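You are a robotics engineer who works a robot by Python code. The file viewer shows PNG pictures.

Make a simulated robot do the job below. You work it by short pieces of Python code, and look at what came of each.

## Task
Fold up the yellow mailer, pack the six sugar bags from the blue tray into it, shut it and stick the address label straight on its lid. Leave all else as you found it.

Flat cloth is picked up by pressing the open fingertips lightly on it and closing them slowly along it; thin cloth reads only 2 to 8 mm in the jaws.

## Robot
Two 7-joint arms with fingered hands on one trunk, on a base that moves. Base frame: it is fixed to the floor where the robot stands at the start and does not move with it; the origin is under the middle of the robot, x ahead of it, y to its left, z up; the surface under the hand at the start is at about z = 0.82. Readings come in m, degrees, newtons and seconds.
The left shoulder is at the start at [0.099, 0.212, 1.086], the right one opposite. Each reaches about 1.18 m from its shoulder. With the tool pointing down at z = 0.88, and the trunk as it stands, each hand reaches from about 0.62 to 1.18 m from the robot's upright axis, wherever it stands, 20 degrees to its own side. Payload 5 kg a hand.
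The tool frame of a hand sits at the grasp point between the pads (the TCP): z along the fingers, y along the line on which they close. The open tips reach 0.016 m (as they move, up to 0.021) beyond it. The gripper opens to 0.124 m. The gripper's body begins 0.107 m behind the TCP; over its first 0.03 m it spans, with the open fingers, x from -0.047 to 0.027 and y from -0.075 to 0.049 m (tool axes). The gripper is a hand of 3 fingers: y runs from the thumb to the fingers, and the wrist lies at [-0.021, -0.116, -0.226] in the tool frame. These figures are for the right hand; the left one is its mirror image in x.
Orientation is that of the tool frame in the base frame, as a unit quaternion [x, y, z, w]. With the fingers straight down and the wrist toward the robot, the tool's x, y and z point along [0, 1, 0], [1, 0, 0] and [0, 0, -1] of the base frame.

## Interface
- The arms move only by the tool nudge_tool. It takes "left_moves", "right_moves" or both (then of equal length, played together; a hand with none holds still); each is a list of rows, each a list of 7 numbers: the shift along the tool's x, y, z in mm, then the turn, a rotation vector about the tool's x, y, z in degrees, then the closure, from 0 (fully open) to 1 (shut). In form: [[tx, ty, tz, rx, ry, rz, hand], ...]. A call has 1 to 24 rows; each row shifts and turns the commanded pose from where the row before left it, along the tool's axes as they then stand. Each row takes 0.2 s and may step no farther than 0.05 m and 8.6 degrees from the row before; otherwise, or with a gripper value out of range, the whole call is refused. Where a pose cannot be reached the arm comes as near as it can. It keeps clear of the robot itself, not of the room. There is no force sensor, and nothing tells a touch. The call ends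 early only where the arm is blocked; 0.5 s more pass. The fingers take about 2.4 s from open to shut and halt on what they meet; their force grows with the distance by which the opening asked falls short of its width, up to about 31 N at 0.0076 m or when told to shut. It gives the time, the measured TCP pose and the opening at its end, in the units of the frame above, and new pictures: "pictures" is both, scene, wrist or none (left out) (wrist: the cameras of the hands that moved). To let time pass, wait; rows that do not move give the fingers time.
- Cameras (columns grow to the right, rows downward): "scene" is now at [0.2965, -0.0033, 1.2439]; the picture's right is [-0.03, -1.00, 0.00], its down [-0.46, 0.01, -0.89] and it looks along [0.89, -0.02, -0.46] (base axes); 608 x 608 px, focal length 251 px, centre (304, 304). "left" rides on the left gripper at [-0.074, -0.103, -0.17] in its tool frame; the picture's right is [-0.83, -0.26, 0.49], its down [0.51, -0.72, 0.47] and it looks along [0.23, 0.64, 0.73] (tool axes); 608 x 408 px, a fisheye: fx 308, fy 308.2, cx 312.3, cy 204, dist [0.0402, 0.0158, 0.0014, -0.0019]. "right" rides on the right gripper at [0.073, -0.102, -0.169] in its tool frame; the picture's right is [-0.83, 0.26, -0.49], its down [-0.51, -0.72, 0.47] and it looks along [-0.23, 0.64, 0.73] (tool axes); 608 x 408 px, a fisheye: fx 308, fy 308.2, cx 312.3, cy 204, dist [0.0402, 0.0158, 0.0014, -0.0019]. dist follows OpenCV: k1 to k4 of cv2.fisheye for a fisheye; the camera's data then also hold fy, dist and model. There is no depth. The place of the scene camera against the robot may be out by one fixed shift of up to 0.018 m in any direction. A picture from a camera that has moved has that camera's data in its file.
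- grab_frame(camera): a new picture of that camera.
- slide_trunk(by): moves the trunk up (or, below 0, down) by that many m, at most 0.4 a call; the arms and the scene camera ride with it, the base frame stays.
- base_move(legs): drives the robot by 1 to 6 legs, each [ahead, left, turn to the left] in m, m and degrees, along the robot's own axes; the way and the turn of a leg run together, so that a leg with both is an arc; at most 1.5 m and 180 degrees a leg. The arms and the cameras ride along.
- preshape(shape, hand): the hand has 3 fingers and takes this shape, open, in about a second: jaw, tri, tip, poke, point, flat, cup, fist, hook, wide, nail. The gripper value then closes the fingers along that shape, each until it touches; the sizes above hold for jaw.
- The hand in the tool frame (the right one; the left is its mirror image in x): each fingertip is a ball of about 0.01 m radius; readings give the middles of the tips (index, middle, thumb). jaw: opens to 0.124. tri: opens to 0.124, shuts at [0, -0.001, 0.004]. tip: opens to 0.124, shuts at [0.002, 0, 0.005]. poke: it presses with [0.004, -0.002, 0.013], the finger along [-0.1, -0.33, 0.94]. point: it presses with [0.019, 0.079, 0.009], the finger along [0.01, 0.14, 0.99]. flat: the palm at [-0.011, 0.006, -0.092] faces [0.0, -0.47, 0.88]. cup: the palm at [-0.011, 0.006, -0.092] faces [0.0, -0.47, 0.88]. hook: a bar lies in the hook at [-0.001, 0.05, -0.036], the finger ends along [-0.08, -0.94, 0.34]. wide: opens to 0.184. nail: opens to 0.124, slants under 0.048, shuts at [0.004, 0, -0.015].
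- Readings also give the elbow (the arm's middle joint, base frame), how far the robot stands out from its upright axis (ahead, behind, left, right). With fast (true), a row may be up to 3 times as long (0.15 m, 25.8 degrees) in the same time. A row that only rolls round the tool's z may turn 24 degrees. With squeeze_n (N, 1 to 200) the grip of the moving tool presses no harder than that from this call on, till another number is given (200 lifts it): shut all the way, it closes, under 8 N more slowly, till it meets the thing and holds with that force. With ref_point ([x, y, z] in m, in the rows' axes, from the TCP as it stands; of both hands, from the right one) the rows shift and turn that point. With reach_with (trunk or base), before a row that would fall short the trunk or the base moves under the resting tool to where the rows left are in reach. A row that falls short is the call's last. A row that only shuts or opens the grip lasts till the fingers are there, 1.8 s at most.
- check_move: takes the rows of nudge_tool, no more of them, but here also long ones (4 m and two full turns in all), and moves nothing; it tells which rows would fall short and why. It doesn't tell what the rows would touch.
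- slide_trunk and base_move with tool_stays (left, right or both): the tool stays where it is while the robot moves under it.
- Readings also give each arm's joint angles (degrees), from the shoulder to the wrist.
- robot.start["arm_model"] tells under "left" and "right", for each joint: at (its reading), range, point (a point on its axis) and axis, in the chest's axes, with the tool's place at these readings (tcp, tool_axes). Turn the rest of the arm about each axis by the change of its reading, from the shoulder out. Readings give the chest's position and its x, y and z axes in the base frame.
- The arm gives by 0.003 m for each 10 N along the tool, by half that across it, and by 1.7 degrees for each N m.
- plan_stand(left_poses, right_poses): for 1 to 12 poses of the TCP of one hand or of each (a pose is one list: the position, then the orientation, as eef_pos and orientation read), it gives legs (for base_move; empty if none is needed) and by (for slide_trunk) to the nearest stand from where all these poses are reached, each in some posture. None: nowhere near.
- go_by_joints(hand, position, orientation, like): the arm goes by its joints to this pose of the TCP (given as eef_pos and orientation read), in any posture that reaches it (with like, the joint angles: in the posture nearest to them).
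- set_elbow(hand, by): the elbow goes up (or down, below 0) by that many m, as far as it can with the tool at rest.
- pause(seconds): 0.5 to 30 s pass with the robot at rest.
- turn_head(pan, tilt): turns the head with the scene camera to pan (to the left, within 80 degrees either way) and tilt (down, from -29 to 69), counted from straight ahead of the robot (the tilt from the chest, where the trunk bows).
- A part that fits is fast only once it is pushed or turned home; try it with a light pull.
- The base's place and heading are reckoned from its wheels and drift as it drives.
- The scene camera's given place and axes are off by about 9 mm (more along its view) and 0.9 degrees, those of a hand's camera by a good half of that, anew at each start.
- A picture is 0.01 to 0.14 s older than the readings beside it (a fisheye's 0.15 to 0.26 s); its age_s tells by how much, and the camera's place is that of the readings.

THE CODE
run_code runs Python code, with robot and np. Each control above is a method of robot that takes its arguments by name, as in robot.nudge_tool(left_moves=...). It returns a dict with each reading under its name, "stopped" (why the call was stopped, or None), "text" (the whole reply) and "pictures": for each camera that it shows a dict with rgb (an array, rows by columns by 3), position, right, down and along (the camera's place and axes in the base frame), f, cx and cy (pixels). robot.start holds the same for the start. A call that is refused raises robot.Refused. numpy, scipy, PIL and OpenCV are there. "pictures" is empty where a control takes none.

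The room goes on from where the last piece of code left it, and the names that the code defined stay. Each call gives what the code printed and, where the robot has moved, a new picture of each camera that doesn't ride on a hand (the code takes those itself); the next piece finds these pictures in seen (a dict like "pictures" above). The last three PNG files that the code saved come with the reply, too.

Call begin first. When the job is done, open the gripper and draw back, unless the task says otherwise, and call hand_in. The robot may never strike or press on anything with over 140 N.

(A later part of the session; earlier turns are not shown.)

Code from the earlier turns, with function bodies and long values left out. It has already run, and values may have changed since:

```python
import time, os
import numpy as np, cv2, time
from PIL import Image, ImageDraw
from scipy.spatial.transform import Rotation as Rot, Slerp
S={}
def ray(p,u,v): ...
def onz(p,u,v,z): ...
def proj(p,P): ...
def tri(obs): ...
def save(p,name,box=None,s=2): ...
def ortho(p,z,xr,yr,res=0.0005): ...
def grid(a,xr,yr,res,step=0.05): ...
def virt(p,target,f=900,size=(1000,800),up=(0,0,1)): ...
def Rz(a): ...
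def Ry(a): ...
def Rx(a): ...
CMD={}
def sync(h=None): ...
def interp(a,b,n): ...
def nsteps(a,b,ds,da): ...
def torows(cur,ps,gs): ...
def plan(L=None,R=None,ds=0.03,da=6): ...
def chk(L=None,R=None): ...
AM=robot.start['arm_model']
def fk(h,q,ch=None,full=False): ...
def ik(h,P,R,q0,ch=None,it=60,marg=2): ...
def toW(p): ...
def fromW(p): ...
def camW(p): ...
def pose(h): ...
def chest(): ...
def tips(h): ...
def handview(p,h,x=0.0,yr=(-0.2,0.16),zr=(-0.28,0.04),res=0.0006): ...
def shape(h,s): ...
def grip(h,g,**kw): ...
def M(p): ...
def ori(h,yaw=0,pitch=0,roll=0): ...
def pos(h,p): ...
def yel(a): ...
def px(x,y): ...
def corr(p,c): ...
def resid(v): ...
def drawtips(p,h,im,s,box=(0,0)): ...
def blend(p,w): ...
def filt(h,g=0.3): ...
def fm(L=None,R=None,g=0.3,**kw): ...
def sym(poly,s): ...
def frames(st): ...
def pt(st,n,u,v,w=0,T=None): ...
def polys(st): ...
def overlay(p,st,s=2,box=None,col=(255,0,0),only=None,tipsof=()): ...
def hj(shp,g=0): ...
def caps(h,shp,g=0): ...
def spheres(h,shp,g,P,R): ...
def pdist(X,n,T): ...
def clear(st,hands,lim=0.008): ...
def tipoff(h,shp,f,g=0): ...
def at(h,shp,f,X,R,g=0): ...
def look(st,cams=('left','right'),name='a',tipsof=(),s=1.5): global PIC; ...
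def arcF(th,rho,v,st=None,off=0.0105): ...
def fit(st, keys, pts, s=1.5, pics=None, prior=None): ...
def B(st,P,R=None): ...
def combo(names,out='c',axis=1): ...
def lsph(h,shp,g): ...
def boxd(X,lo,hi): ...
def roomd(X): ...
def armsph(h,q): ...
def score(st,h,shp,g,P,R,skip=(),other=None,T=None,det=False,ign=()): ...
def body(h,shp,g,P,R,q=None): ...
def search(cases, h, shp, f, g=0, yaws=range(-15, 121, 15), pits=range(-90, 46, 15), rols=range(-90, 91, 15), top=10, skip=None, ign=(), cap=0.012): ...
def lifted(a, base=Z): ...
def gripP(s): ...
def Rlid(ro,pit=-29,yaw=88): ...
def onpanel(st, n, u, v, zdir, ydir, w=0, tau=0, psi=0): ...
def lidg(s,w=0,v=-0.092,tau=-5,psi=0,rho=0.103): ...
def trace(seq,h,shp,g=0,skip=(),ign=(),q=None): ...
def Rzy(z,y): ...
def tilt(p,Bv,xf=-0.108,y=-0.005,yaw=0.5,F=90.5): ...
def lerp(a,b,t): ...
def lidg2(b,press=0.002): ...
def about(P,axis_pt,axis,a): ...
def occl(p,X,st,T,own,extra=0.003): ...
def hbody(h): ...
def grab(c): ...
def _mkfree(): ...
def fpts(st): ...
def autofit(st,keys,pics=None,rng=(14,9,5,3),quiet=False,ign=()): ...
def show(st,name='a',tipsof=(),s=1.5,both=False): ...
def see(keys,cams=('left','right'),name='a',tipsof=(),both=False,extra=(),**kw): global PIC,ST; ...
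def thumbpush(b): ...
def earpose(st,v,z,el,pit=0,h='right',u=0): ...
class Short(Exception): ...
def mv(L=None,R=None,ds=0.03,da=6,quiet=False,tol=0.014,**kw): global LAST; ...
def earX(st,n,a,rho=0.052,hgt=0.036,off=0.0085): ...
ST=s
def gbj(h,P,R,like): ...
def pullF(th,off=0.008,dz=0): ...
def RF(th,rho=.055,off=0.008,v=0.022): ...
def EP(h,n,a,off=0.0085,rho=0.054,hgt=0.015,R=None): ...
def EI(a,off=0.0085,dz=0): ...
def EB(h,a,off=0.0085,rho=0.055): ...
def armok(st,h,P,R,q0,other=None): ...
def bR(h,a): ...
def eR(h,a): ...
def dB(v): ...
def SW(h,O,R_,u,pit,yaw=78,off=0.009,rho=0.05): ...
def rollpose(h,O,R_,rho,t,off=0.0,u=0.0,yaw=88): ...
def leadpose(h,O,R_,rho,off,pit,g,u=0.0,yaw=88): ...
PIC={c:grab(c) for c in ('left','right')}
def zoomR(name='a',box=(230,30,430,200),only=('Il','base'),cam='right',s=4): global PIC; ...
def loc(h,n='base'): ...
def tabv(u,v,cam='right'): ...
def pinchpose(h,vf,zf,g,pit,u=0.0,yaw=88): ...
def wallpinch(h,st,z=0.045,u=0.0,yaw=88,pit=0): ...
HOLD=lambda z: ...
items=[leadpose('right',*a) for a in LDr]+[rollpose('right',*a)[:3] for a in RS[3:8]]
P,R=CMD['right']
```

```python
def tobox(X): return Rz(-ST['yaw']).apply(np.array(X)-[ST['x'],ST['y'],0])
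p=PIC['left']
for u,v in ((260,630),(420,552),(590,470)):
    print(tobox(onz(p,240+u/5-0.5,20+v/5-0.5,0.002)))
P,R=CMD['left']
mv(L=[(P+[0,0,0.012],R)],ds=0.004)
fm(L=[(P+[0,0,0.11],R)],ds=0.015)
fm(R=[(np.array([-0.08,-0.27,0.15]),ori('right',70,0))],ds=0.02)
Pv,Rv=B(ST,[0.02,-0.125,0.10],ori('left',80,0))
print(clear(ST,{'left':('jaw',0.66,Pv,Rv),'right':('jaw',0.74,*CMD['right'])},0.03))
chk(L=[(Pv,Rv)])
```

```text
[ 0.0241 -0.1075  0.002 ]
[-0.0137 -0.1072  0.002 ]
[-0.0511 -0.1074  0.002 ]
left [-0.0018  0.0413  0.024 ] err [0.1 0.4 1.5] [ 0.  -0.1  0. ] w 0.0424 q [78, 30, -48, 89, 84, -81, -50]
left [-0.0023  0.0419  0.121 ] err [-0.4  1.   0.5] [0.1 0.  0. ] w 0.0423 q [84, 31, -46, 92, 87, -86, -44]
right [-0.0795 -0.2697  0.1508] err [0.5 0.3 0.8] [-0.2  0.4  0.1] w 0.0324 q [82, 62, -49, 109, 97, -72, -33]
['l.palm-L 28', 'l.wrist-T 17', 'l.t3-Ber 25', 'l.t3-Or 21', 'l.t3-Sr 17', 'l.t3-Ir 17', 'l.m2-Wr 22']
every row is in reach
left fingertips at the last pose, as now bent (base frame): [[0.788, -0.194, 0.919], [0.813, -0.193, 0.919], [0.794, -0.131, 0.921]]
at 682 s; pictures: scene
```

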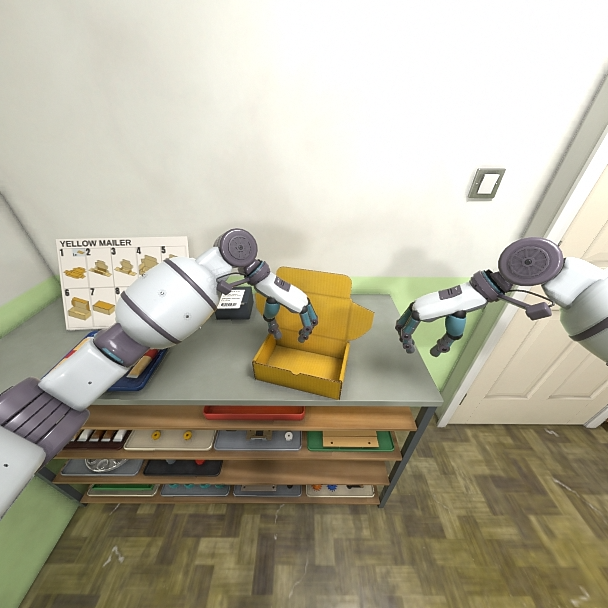

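```python
print([AM['left']['range'],AM['right']['range']])
def wingpose(h,s,tau,beta,rho=0.082,d=0.042):
    n=h[0]; sv=1 if n=='l' else -1; T=frames(s)['W'+n]; Rw=Rot.from_matrix(T[:3,:3])
    b=np.radians(beta); R0=Rzy([-np.sin(b),-sv*np.cos(b),0],[0,0,1]); R=Rw*Rx(sv*tau)*R0
    return pt(s,'W'+n,0.1418+rho,sv*(0.1044+d))-R.apply([0,-0.0005,0.005]),R
S0=dict(ST,x=0.0,y=0.0,yaw=0,T=68,L=8,Wl=0,Wr=0)
for beta in (0,20,40):
    q=np.array([60,60,-30,100,150,-40,-60.]); print('beta',beta)
    for W,tau,L in ((0,25,8),(30,25,8),(60,15,8),(92,0,10),(92,0,38)):
        s=dict(S0,Wl=W,Wr=W,L=L); e=wingpose('left',s,tau,beta+(L-8)*0.8)
        q,er,d=armok(s,'left',*e,q); g=0.97
        print(W,L,clear(s,{'left':('jaw',g,*e),'right':('jaw',g,*wingpose('right',s,tau,beta+(L-8)*0.8))},0.01)[:7],'arm %.0f'%(d*1000),'%.4f'%er,q.round(0))
```

```text
[[[-66.0, 170.0], [-23.0, 147.0], [-147.0, 147.0], [2.0, 144.0], [-164.0, 164.0], [-115.0, 115.0], [-172.0, 172.0]], [[-66.0, 170.0], [-23.0, 147.0], [-147.0, 147.0], [2.0, 144.0], [-164.0, 164.0], [-115.0, 115.0], [-172.0, 172.0]]]
beta 0
0 8 ['l.t3-Wl -2', 'r.t3-Wr -2'] arm 49 0.0000 [  66.   28.  -16.   71.  123.  -97. -170.]
30 8 ['l.t3-Wl -2', 'r.t3-Wr -2'] arm 77 0.0000 [  46.   30.   -8.  100.  112.  -60. -159.]
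60 8 ['l.t3-Wl -2', 'r.t3-Wr -2'] arm 116 0.0000 [  37.   30.  -11.  114.   91.  -35. -143.]
92 10 ['l.t3-Wl -1', 'r.t3-Wr -1'] arm 131 0.0002 [  32.   17.  -11.  121.   48.  -30. -116.]
92 38 ['l.t3-Wl -1', 'r.t3-Wr -1'] arm 109 0.0000 [  28.   24.  -17.  120.   57.  -14. -126.]
beta 20
0 8 ['l.m3-Wl -3', 'r.m3-Wr -3'] arm 113 0.0000 [  73.   35.  -28.   76.  120.  -92. -155.]
30 8 ['l.m3-Wl -3', 'r.m3-Wr -3'] arm 130 0.0000 [  57.   44.  -23.  103.  107.  -56. -135.]
60 8 ['l.m3-Wl -2', 'r.m3-Wr -2'] arm 166 0.0000 [  52.   47.  -28.  117.   76.  -33. -101.]
92 10 ['l.t3-Wl -1', 'r.t3-Wr -1'] arm 171 0.0001 [ 45.  33. -23. 124.  34. -43. -71.]
92 38 ['l.t3-Wl -1', 'r.t3-Wr -1'] arm 159 0.0000 [ 37.  34. -23. 126.  29. -32. -75.]
beta 40
0 8 ['l.m3-Wl -5', 'r.m3-Wr -5'] arm 121 0.0000 [  83.   37.  -39.   77.  113.  -95. -140.]
30 8 ['l.m3-Wl -5', 'r.m3-Wr -5'] arm 178 0.0000 [  71.   47.  -35.  101.  102.  -64. -113.]
60 8 ['l.m3-Wl -3', 'r.m3-Wr -3'] arm 179 0.0000 [ 68.  50. -39. 114.  78. -48. -81.]
92 10 ['l.t3-Wl -1', 'r.t3-Wr -1'] arm 160 0.0000 [ 65.  45. -39. 122.  46. -52. -50.]
92 38 ['l.m1-T -11', 'l.t3-Wl -1', 'r.m1-T -11', 'r.t3-Wr -1'] arm 148 0.0001 [ 56.  47. -38. 126.  37. -44. -49.]
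at 682 s; pictures: none, as the robot has not moved
```

```python
fm(L=[B(ST,[-0.035,0.0,0.115],ori('left',72,0))],ds=0.02)
fm(R=[wallpinch('right',ST,0.125)+(0.72,)],ds=0.02)
see(['x','y','yaw','F','B','L'],('left','right'),'a',extra=('scene',))
zoomR('a',box=(250,60,400,200),only=('Ir','base'),cam='left',s=6)
fm(R=[wallpinch('right',ST,0.085),wallpinch('right',ST,0.04)],ds=0.012)
grip('right',1,squeeze_n=15)
print(S['right_width'],loc('right'))
zoomR('b',box=(250,60,400,200),only=('Ir','base'),cam='left',s=6)
combo('ab',axis=0)
S1=dict(ST,x=0,y=0,yaw=0)
print(clear(S1,{'left':('jaw',0.66,*CMD['left']),'right':('jaw',1,*wallpinch('right',S1,0.04))},0.02))
```

```text
left [-0.0477  0.018   0.1158] err [-0.9  1.5  0.8] [-0.1  0.1 -0.1] w 0.0423 q [81, 32, -47, 102, 82, -83, -32]
right [-0.043  -0.1019  0.1244] err [ 0.1 -0.7 -0.6] [ 0.1  0.1 -0.2] w 0.0327 q [87, 45, -56, 106, 85, -71, -21]
{'x': -0.0143, 'y': 0.0076, 'yaw': -15.6, 'F': 89.9, 'B': 80.8, 'L': 7.8} n 445 med px 0.48 weak: []
right [-0.0447 -0.1025  0.0397] err [-0.2 -1.7 -0.3] [-0.1  0.   0.1] w 0.0349 q [81, 45, -58, 104, 81, -65, -25]
0.0059 [[-0.007  -0.1038  0.0334]
 [ 0.0172 -0.1035  0.0342]
 [ 0.0007 -0.1294  0.0356]]
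['r.t3-Fer -3', 'r.m3-Ber -4', 'r.t3-Or -6', 'r.i2-Sr 5', 'r.m3-Ir -6', 'HANDS m1-i1 24']
at 689 s; pictures: scene, c.png
```

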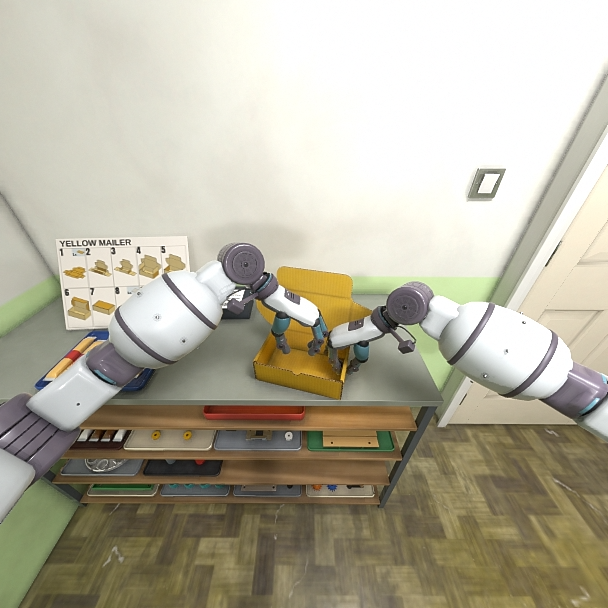

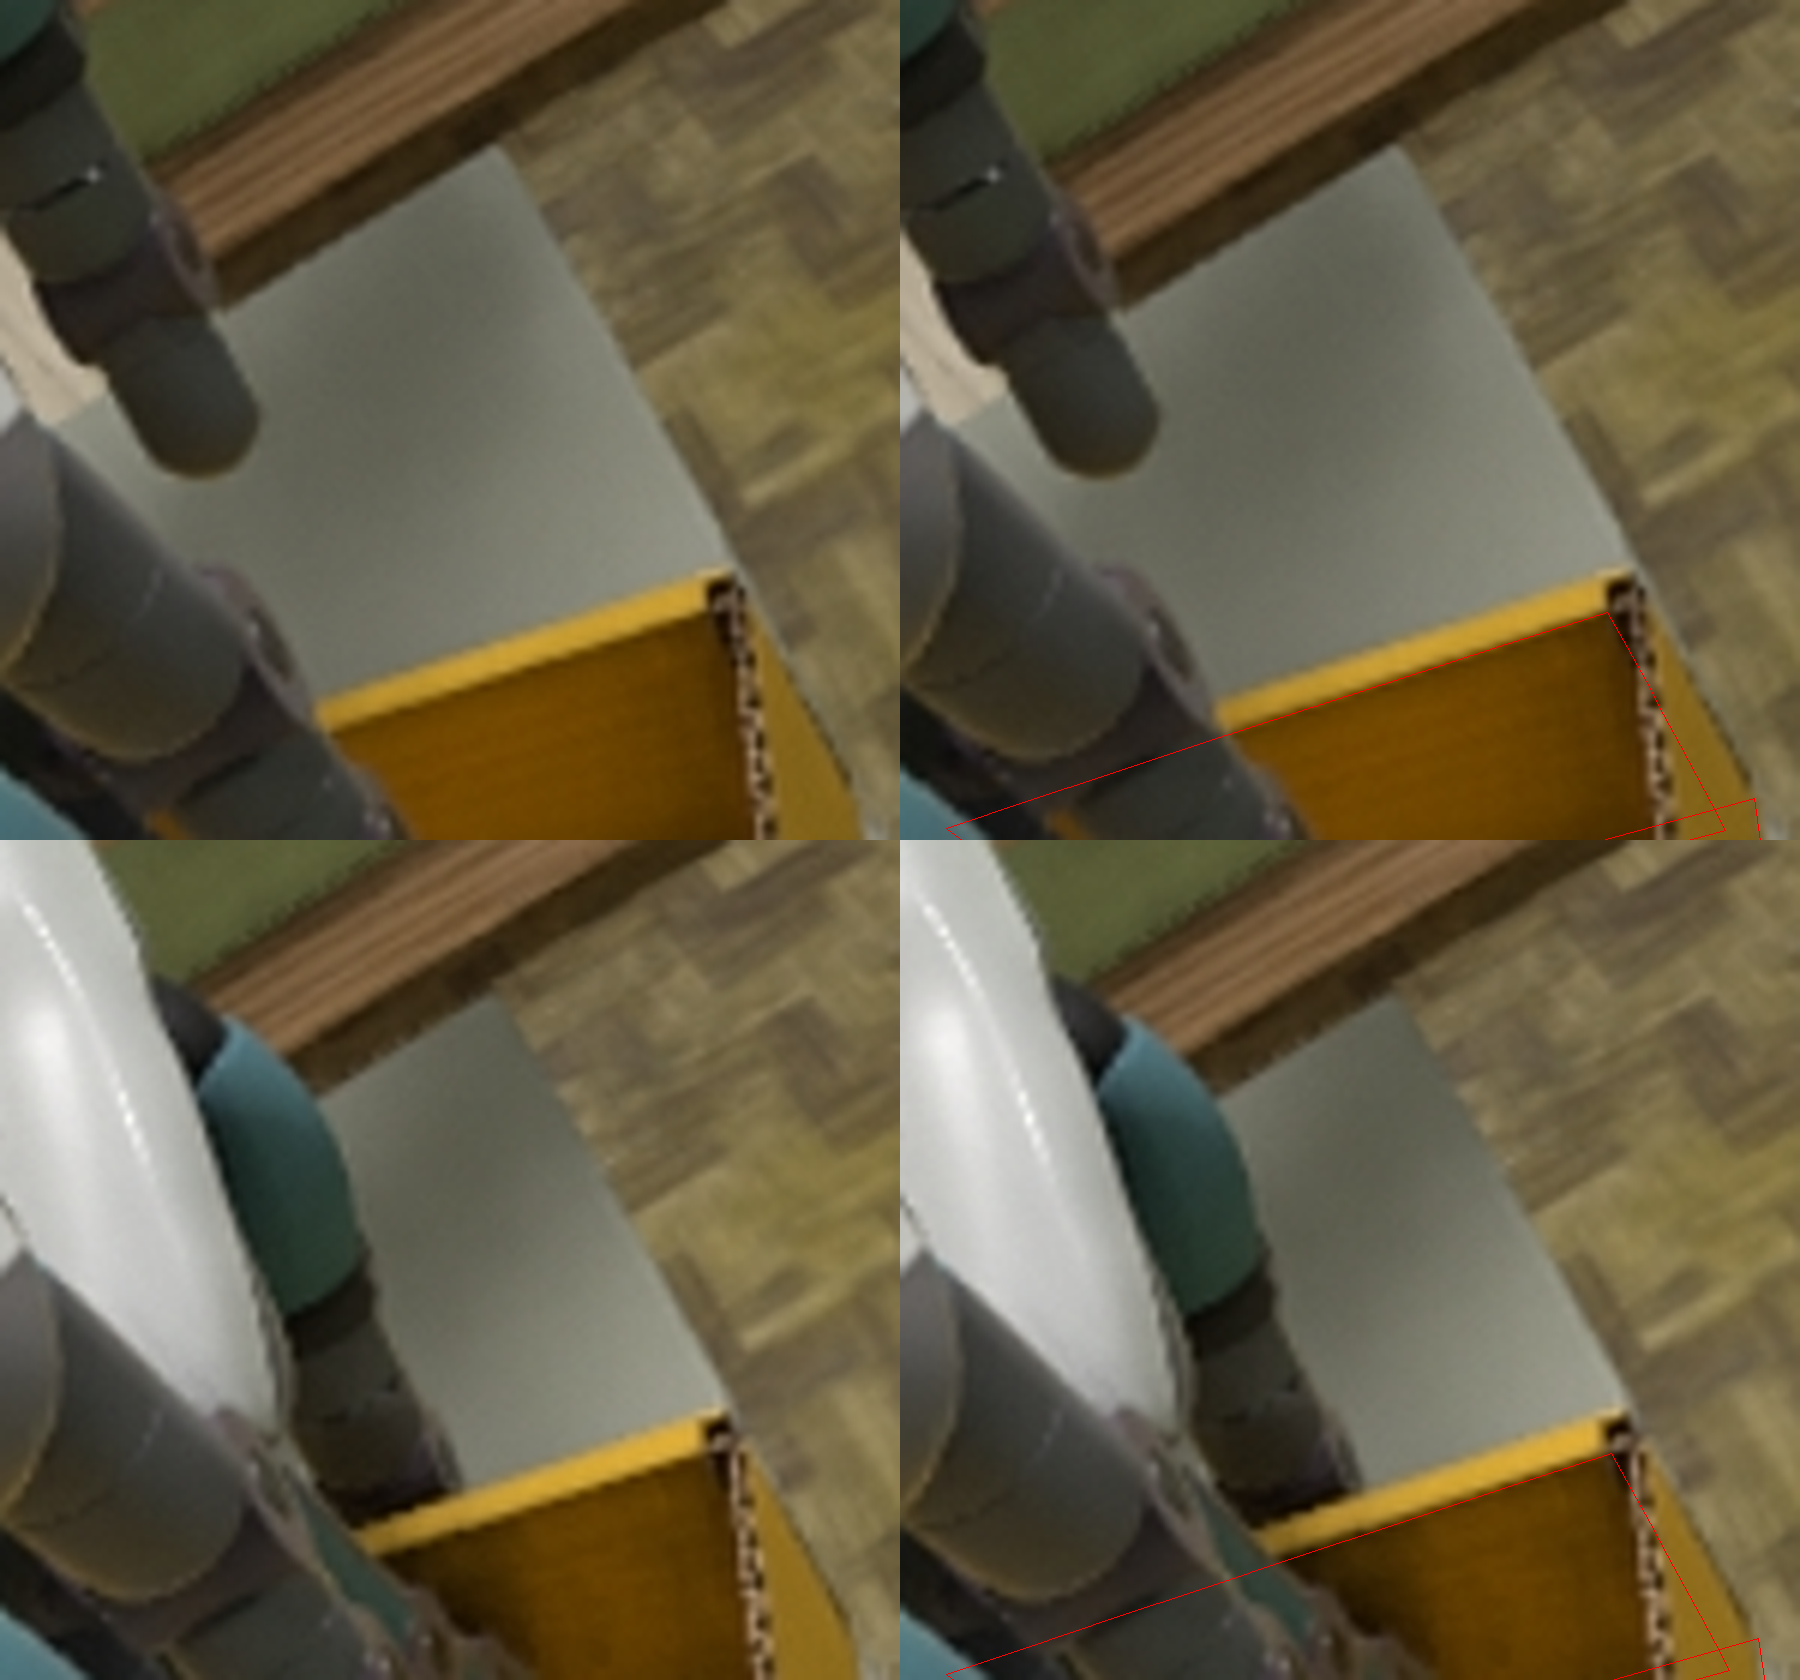

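```python
zoomR('a',box=(280,140,420,260),only=('Ir','base'),cam='left',s=6)
fm(L=[(np.array([-0.08,0.20,0.15]),ori('left',70,0))],ds=0.02)
ST['B']=87; ST['L']=0
# keep the grasp's true place on the box
P,R=CMD['right']; Pb=tobox(P); Rb=Rz(-ST['yaw'])*R
path=[]
for t in np.linspace(0,1,5)[1:]:
    s=dict(ST,x=ST['x']*(1-t),y=ST['y']*(1-t),yaw=ST['yaw']*(1-t)); Pq,Rq=B(s,Pb,Rb); path.append((Pq+[0,0,0.001],Rq))
mv(R=path,ds=0.006,da=2)
mv(R=[(path[-1][0]-[0,0,0.001],path[-1][1])])
ST.update(x=0,y=0,yaw=0)
grip('right',0.72)
P,R=CMD['right']
fm(R=[(P+[0,0,0.09],R),(np.array([-0.08,-0.22,0.15]),ori('right',70,0))],ds=0.015)
see(['x','y','yaw','F','B','L','T','Wl','Wr'],('left','right'),'b',extra=('scene',),both=True)
```

```text
left [-0.0809  0.1998  0.1502] err [-0.9 -0.2  0.2] [-0.3 -0.  -0.2] w 0.0428 q [73, 53, -36, 113, 87, -79, -24]
right [ 0.     -0.1127  0.0407] err [-0.1  0.3 -0.2] [-0.1  0.2  0.2] w 0.006 q [85, 40, -59, 91, 92, -73, -48]
right [ 0.     -0.114   0.0384] err [-0.  -0.9 -1.5] [-0.2  0.1  0.1] w 0.006 q [85, 40, -59, 91, 92, -73, -48]
right [-0.0789 -0.2194  0.1479] err [ 1.1  0.6 -2.1] [ 0.1 -0.3 -0. ] w 0.0347 q [84, 59, -51, 111, 94, -70, -27]
{'x': 0.005, 'y': -0.002, 'yaw': -0.4, 'F': 87.1, 'B': 89.1, 'L': -8.0, 'T': 17.5, 'Wl': 4.6, 'Wr': 3.0} n 731 med px 0.53 weak: []
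at 700 s; pictures: scene, a.png, b.png
```

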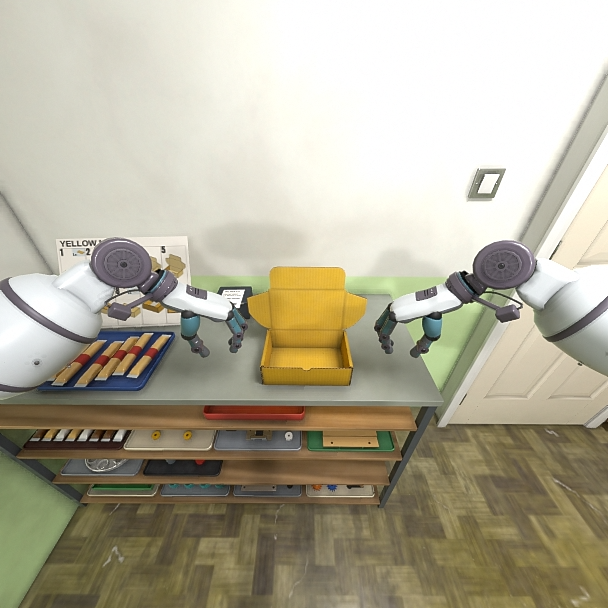

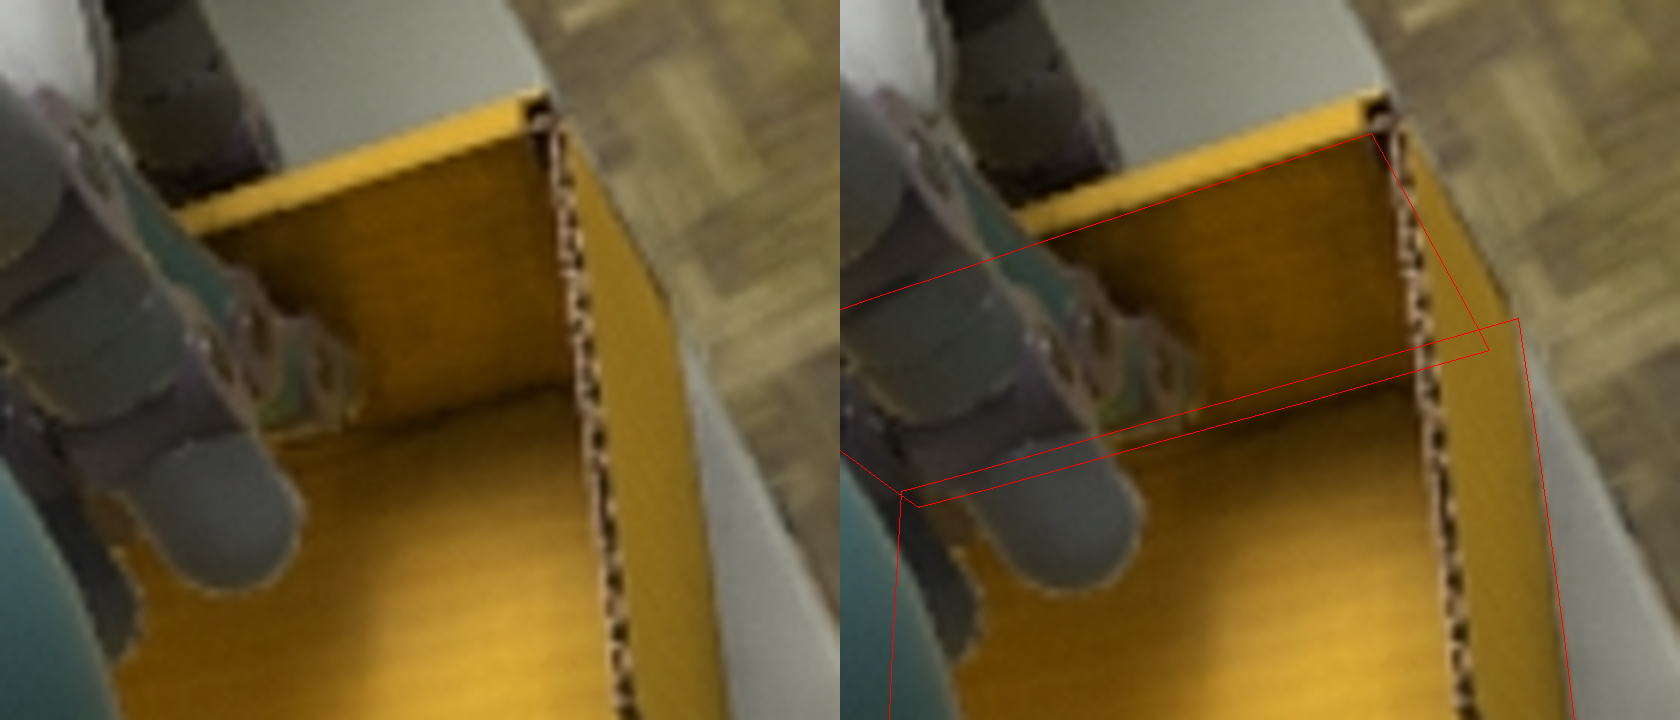

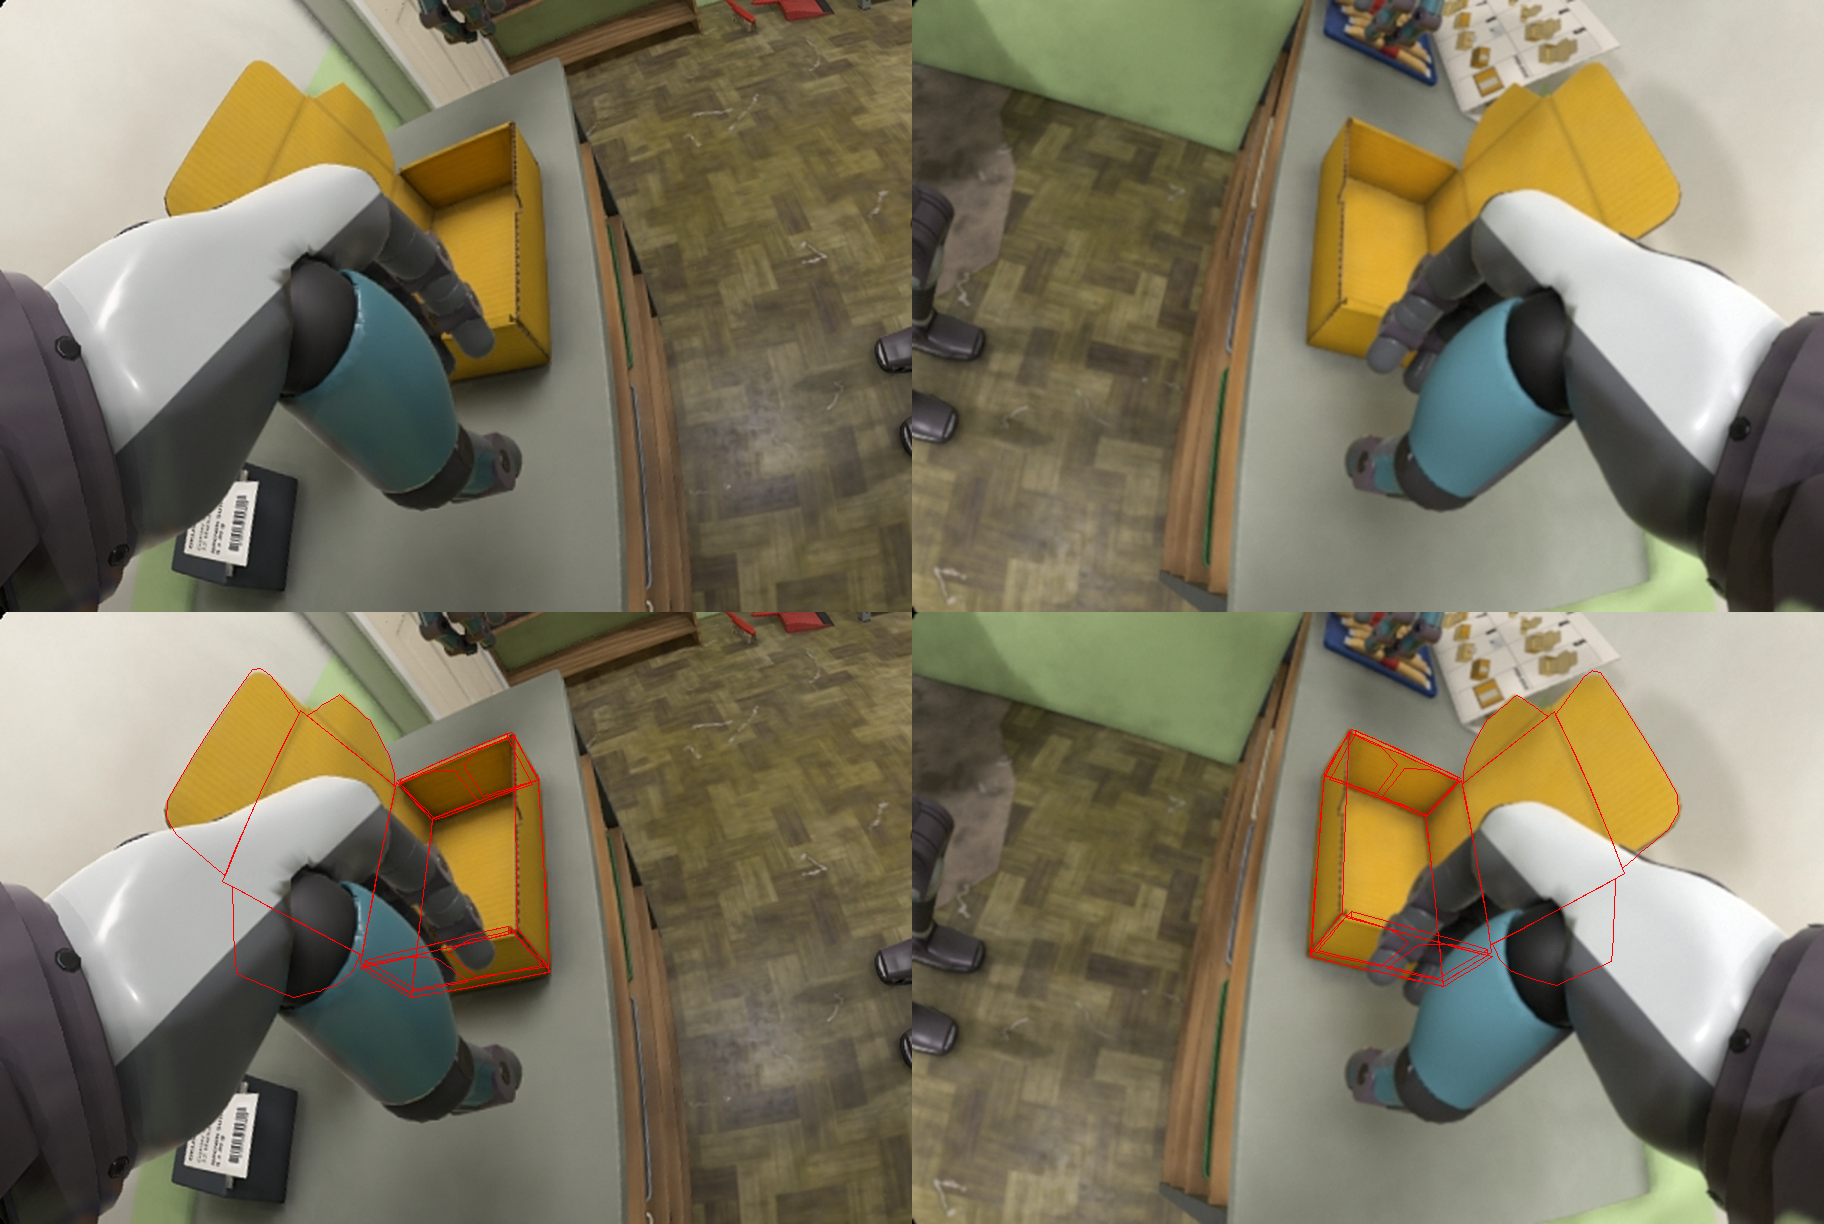

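```python
ST.update(F=90,B=88,L=-2,T=0,Wl=0,Wr=0)
allp=dict(PIC); allp['scene']=grab('scene')
ST=autofit(ST,['x','y','yaw','L'],allp)
q0=S['left_joint angles']
for yaw in (90,75,-75,-90):
    for y in (0.43,0.55,0.67):
        q=np.array(q0)
        for e in interp(CMD['left'],(np.array([0.03,y,0.02]),ori('left',yaw)),8): q,er=ik('left',*e,q)
        print(yaw,y,'%.4f'%er,q.round(0))
fm(L=[(np.array([-0.03,0.50,0.16]),ori('left',50,0))],ds=0.03)
TP=[grab('left')]
fm(L=[(np.array([0.0,0.66,0.14]),ori('left',10,0))],ds=0.03)
TP.append(grab('left'))
Image.fromarray(np.hstack([np.array(save(p,'t',None,1.5)) for p in TP])).save('a.png'); os.remove('t.png')
```

```text
{'x': 0.0037, 'y': -0.002, 'yaw': -0.2, 'L': -2.4} n 732 med px 0.54 weak: []
90 0.43 0.0000 [ 76.  50. -37.  69.  96. -92. -81.]
90 0.55 0.0001 [ 81.  51. -37.  53.  95. -98. -95.]
90 0.67 0.0027 [ 102.   41.  -43.    7.   83. -104. -125.]
75 0.43 0.0000 [ 72.  53. -34.  75.  95. -82. -67.]
75 0.55 0.0001 [ 75.  54. -33.  60.  96. -89. -81.]
75 0.67 0.0001 [ 88.  51. -35.  32.  91. -96. -99.]
-75 0.43 0.0001 [  67.   43.  -34.   96.   17. -113.   93.]
-75 0.55 0.0001 [  65.   51.  -31.   91.   21. -103.   88.]
-75 0.67 0.0001 [ 65.  56. -29.  81.  25. -92.  80.]
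-90 0.43 0.0001 [  86.   50.  -63.   92.   39. -113.  120.]
-90 0.55 0.0001 [  68.   47.  -31.   86.   18. -112.   97.]
-90 0.67 0.0002 [  68.   52.  -29.   77.   21. -102.   90.]
left [-0.0284  0.5006  0.1623] err [1.6 0.6 2.3] [-0.2  0.4 -0.1] w 0.0428 q [66, 70, -25, 92, 97, -75, -39]
left [-0.0017  0.6598  0.1401] err [-1.7 -0.2  0.1] [ 0.1 -0.3  0.1] w 0.0428 q [61, 76, -25, 84, 83, -60, -10]
at 705 s; pictures: scene, a.png
```

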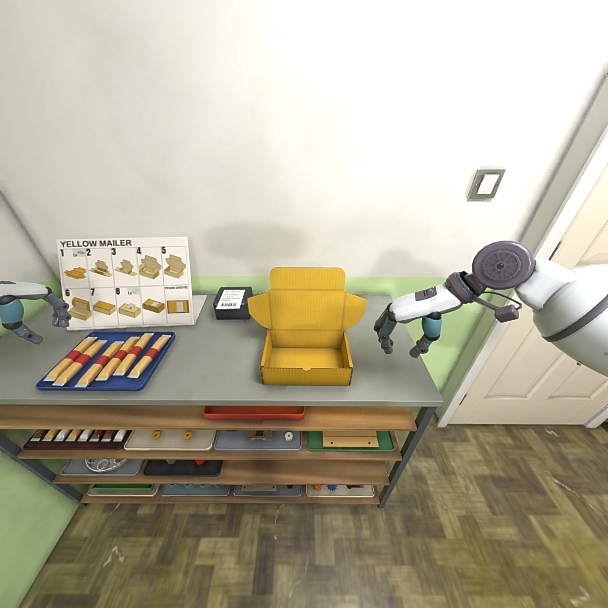

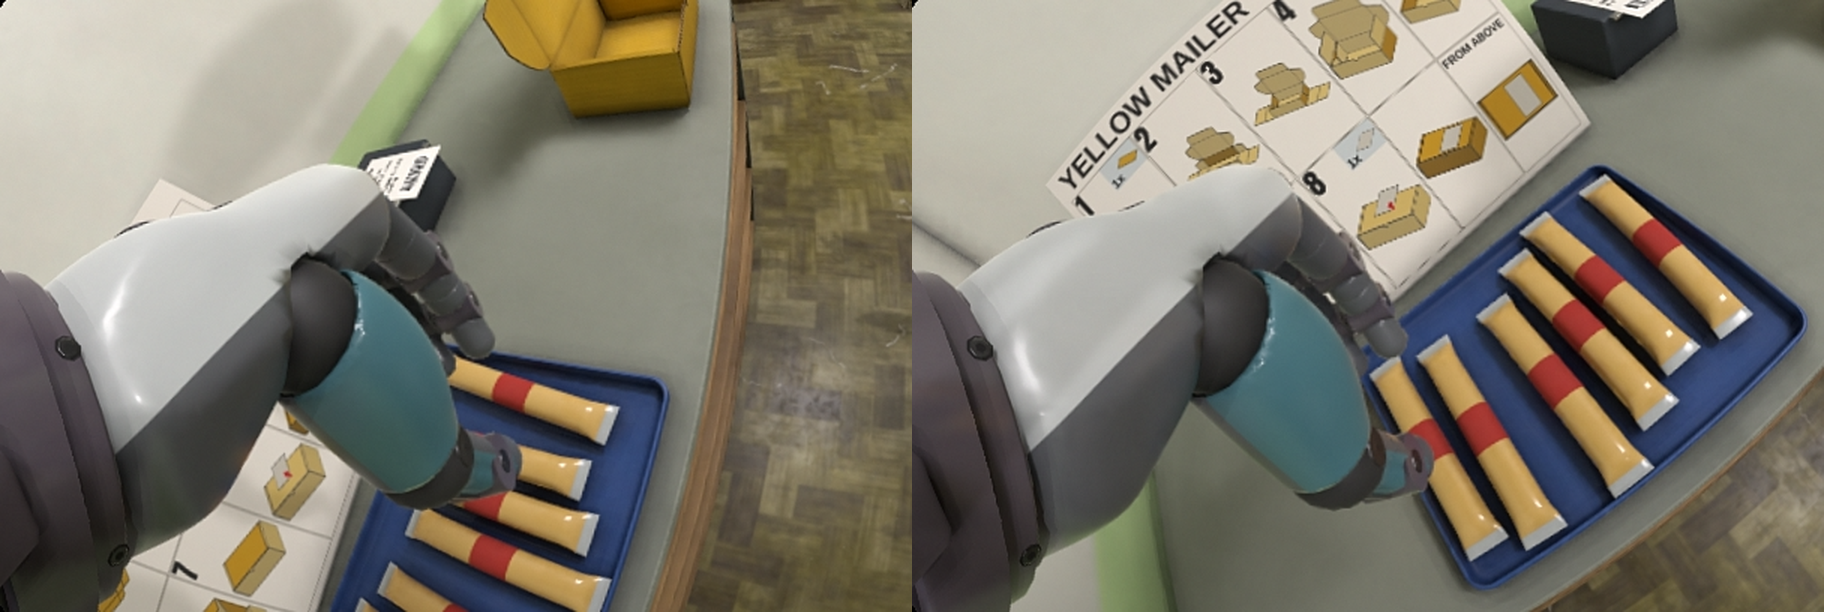

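```python
print('elbow',toW(S['left_elbow']))
TP.append(grab('scene'))
xr,yr=(-0.12,0.19),(0.36,0.74)
ims=[np.array(grid(ortho(p,0.015,xr,yr,0.00042),xr,yr,0.00042)) for p in (TP[1],TP[0])]
Image.fromarray(np.hstack(ims)).save('a.png')
v=virt(TP[1],[0.24,0.47,0.06],f=1500,size=(1200,900)); save(v,'b',None,1)
```

```text
elbow [-0.553   0.6703  0.316 ]
at 705 s; pictures: a.png, b.png
```

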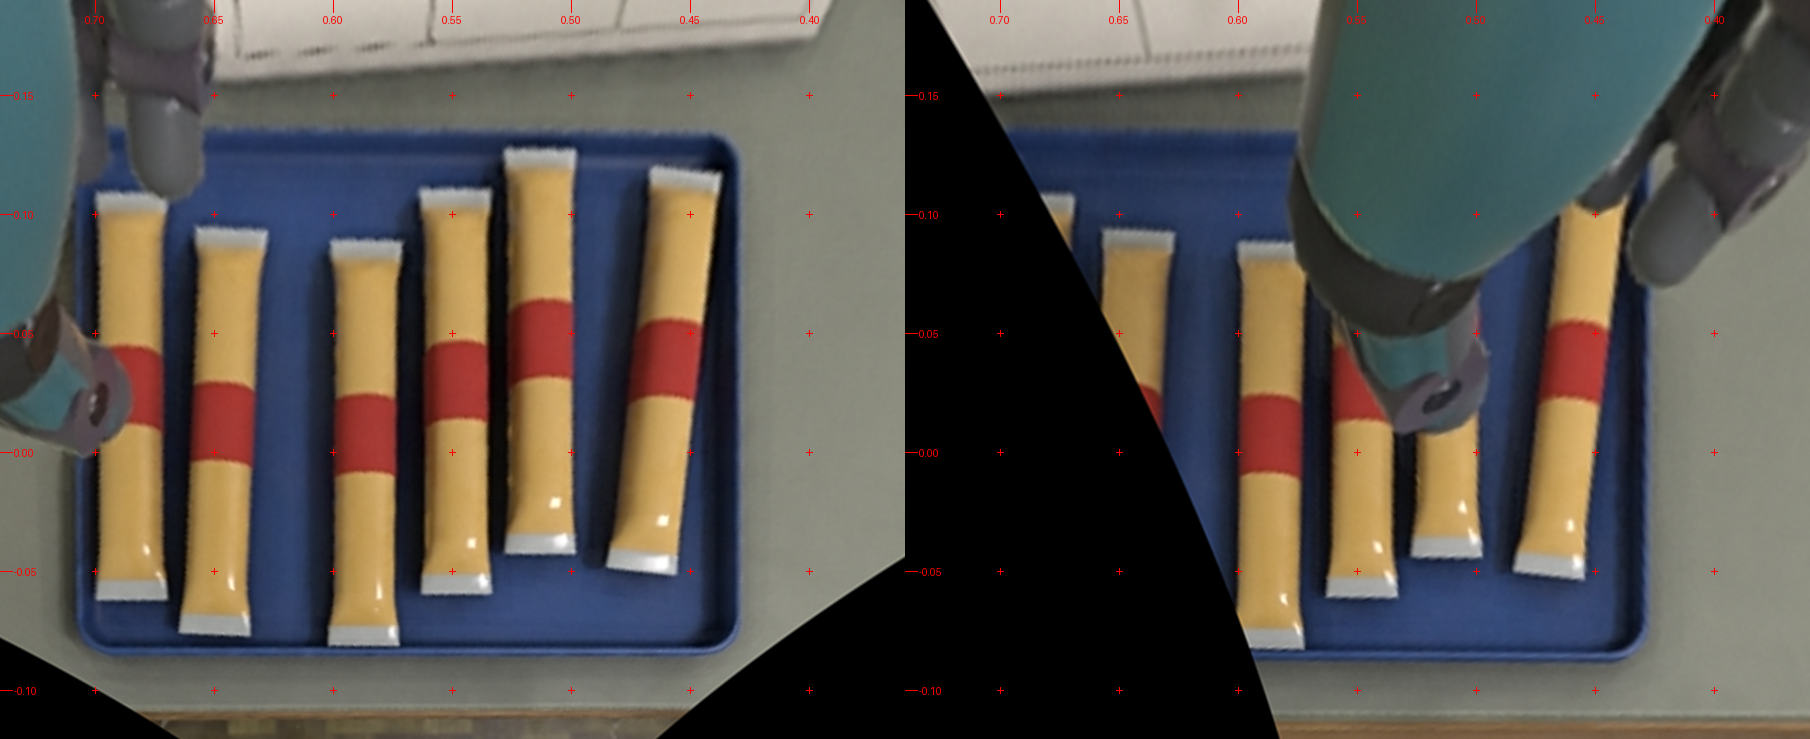

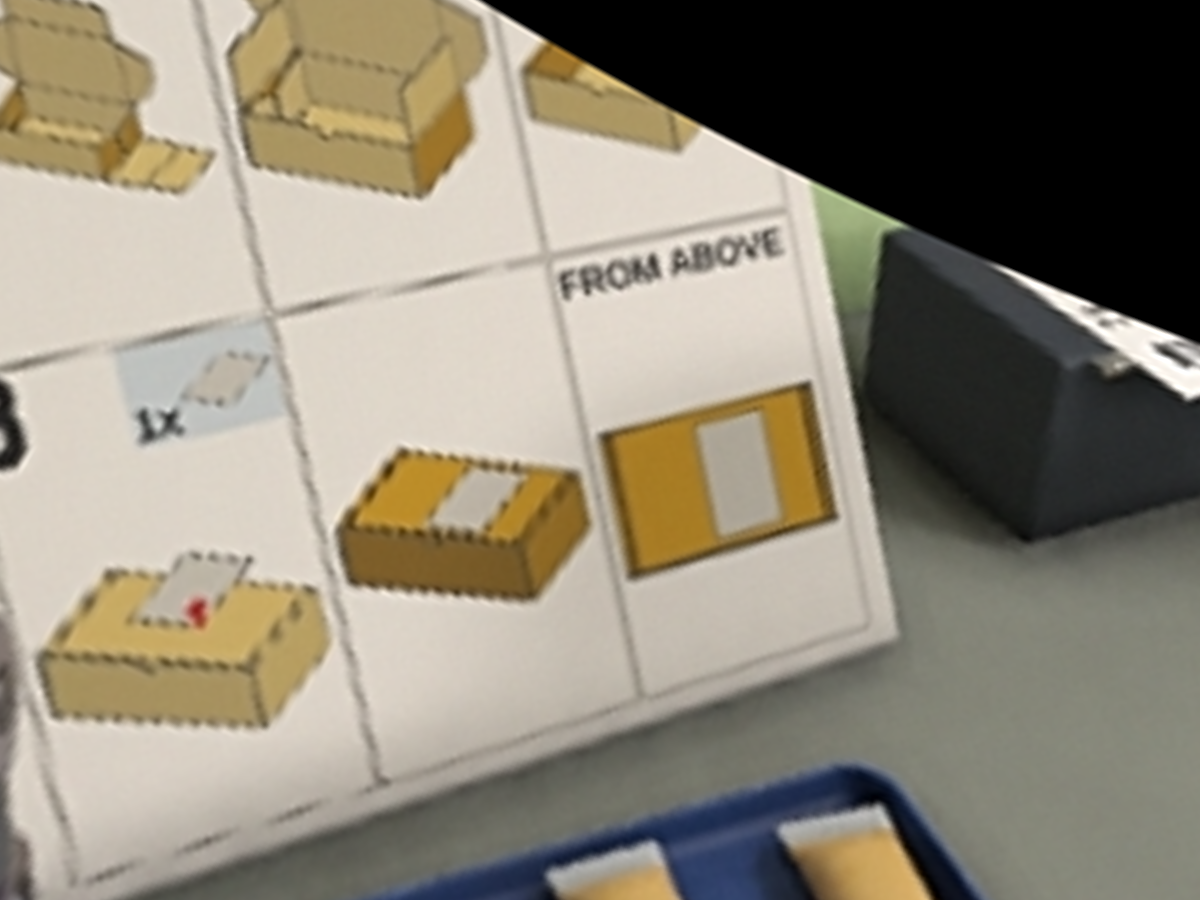

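```python
BAG=[(0.034,0.461,-6.1),(0.0425,0.513,0),(0.026,0.5485,0.3),(0.004,0.5865,-0.3),(0.0085,0.6465,-2.3),(0.0235,0.685,0)]
def placepose(u,z,pit=0,v=0.0,yaw=0):
    # z: height of the middle between the fingertips
    R=ori('left',yaw,pit); return B(ST,np.array([u,v,z])-R.apply([0,0,0.0045]),R)
for u,z,pit in ((0,0.013,0),(0.008,0.013,-5),(0.015,0.016,-12),(0.025,0.018,-20),(-0.01,0.013,0),(-0.021,0.015,10),(-0.03,0.018,20),(0.0,0.028,0),(0.025,0.032,-20),(0.035,0.034,-30)):
    e=placepose(u,z,pit); q,er,d=armok(ST,'left',*e,[55,45,-35,115,60,-60,10])
    print(u,z,pit,clear(ST,{'left':('jaw',0.74,*e)},0.012),'%.4f'%er,q.round(0))
# rim height from two views
for name,a,b in (('rim FR corner',(1806,316),(667,383)),):
    print(name,tri([(TP[1],(a[0]-912)/1.5-.5,a[1]/1.5-.5),(TP[0],b[0]/1.5-.5,b[1]/1.5-.5)]))
print('seam',tri([(TP[1],(1752-912)/1.5-.5,316/1.5-.5),(TP[0],619/1.5-.5,407/1.5-.5)]),tri([(TP[1],(1718-912)/1.5-.5,338/1.5-.5),(TP[0],605/1.5-.5,444/1.5-.5)]))
```

```text
0 0.013 0 ['l.i3-base 1', 'l.t1-F 6', 'l.m1-B 8', 'l.m1-L 11', 'l.i3-table 3'] 0.0000 [ 67.  21. -47. 107.  15. -94.  50.]
0.008 0.013 -5 ['l.t3-base -1', 'l.t1-F 8', 'l.m1-B 4', 'l.m1-L 7', 'l.t3-table 1'] 0.0000 [ 65.  20. -46. 109.  10. -91.  49.]
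0.015 0.016 -12 ['l.t3-base -1', 'l.t1-F 7', 'l.m1-B 4', 'l.m1-L 4', 'l.t3-table 1'] 0.0002 [ 61.  20. -45. 111.   2. -86.  49.]
0.025 0.018 -20 ['l.t3-base -3', 'l.t1-F 8', 'l.m1-B 4', 'l.m1-L 3', 'l.t3-table -1'] 0.0000 [ 57.  19. -43. 112.  -7. -80.  48.]
-0.01 0.013 0 ['l.i3-base 1', 'l.t1-F -3', 'l.i3-table 3'] 0.0000 [ 66.  21. -47. 109.  15. -95.  50.]
-0.021 0.015 10 ['l.i3-base -1', 'l.t2-F 1', 'l.i3-table 1'] 0.0000 [  71.   21.  -48.  105.   26. -100.   51.]
-0.03 0.018 20 ['l.i3-base -3', 'l.t2-F -2', 'l.i3-table -1'] 0.0000 [  74.   20.  -48.  100.   35. -105.   51.]
0.0 0.028 0 ['l.m1-B 8', 'l.m1-L 8'] 0.0000 [ 68.  21. -47. 108.  16. -95.  50.]
0.025 0.032 -20 ['l.t3-base 11', 'l.t1-F 11', 'l.m2-B 5', 'l.m1-L 4'] 0.0000 [ 58.  19. -44. 112.  -6. -81.  48.]
0.035 0.034 -30 ['l.t3-base 9', 'l.t1-F 9', 'l.m2-B 2', 'l.m2-L 3'] 0.0000 [ 52.  16. -40. 113. -18. -71.  47.]
rim FR corner (array([-0.0793,  0.4278,  0.0068]), [0.0027781060406484336, 0.002778106040648421])
seam (array([-0.0491,  0.4519,  0.0032]), [0.00010326966204988585, 0.00010326966204981065]) (array([-0.0445,  0.4812,  0.0024]), [0.0014282144328524177, 0.0014282144328523882])
at 705 s; pictures: none, as the robot has not moved
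```

```python
def bagpose(b,z,dy=0.0,dx=0.0,pit=0):
    x,y,a=b; R=Rz(a)*ori('left',90,pit)
    # tool x runs along the bag; index/middle/thumb balance about x=+0.002
    return np.array([x,y,z])+Rz(a).apply([dx,dy,0])-R.apply([0.002,-0.0005,0.0045]),R
fm(L=[(np.array([0.0,0.52,0.13]),ori('left',60,0),0.76),bagpose(BAG[0],0.06)],ds=0.03)
TP.append(grab('left'))
print([p['position'] for p in TP], tips('left'))
xr,yr=(-0.11,0.03),(0.40,0.62)
rows=[]
for z in (0.004,0.012,0.02):
    a=ortho(TP[1],z,xr,yr,0.00036).astype(float); b=ortho(TP[3],z,xr,yr,0.00036).astype(float)
    rows.append(np.hstack([a,b,(a+b)/2]).astype(np.uint8))
Image.fromarray(np.vstack(rows)).save('a.png')
save(TP[3],'b',None,2)
```

```text
left [0.0334 0.4606 0.0626] err [ 1.5 -0.1 -1.9] [ 0.1 -0.1 -0.2] w 0.0286 q [81, 49, -36, 64, 96, -100, -88]
[array([-0.149 ,  0.5369,  0.3376]), array([-0.1182,  0.6082,  0.3142]), array([-0.4879,  0.0053,  0.5695]), array([-0.0255,  0.5723,  0.2382])] [[0.022  0.4383 0.0574]
 [0.0467 0.4351 0.058 ]
 [0.0367 0.4869 0.0587]]
at 708 s; pictures: scene, a.png, b.png
```

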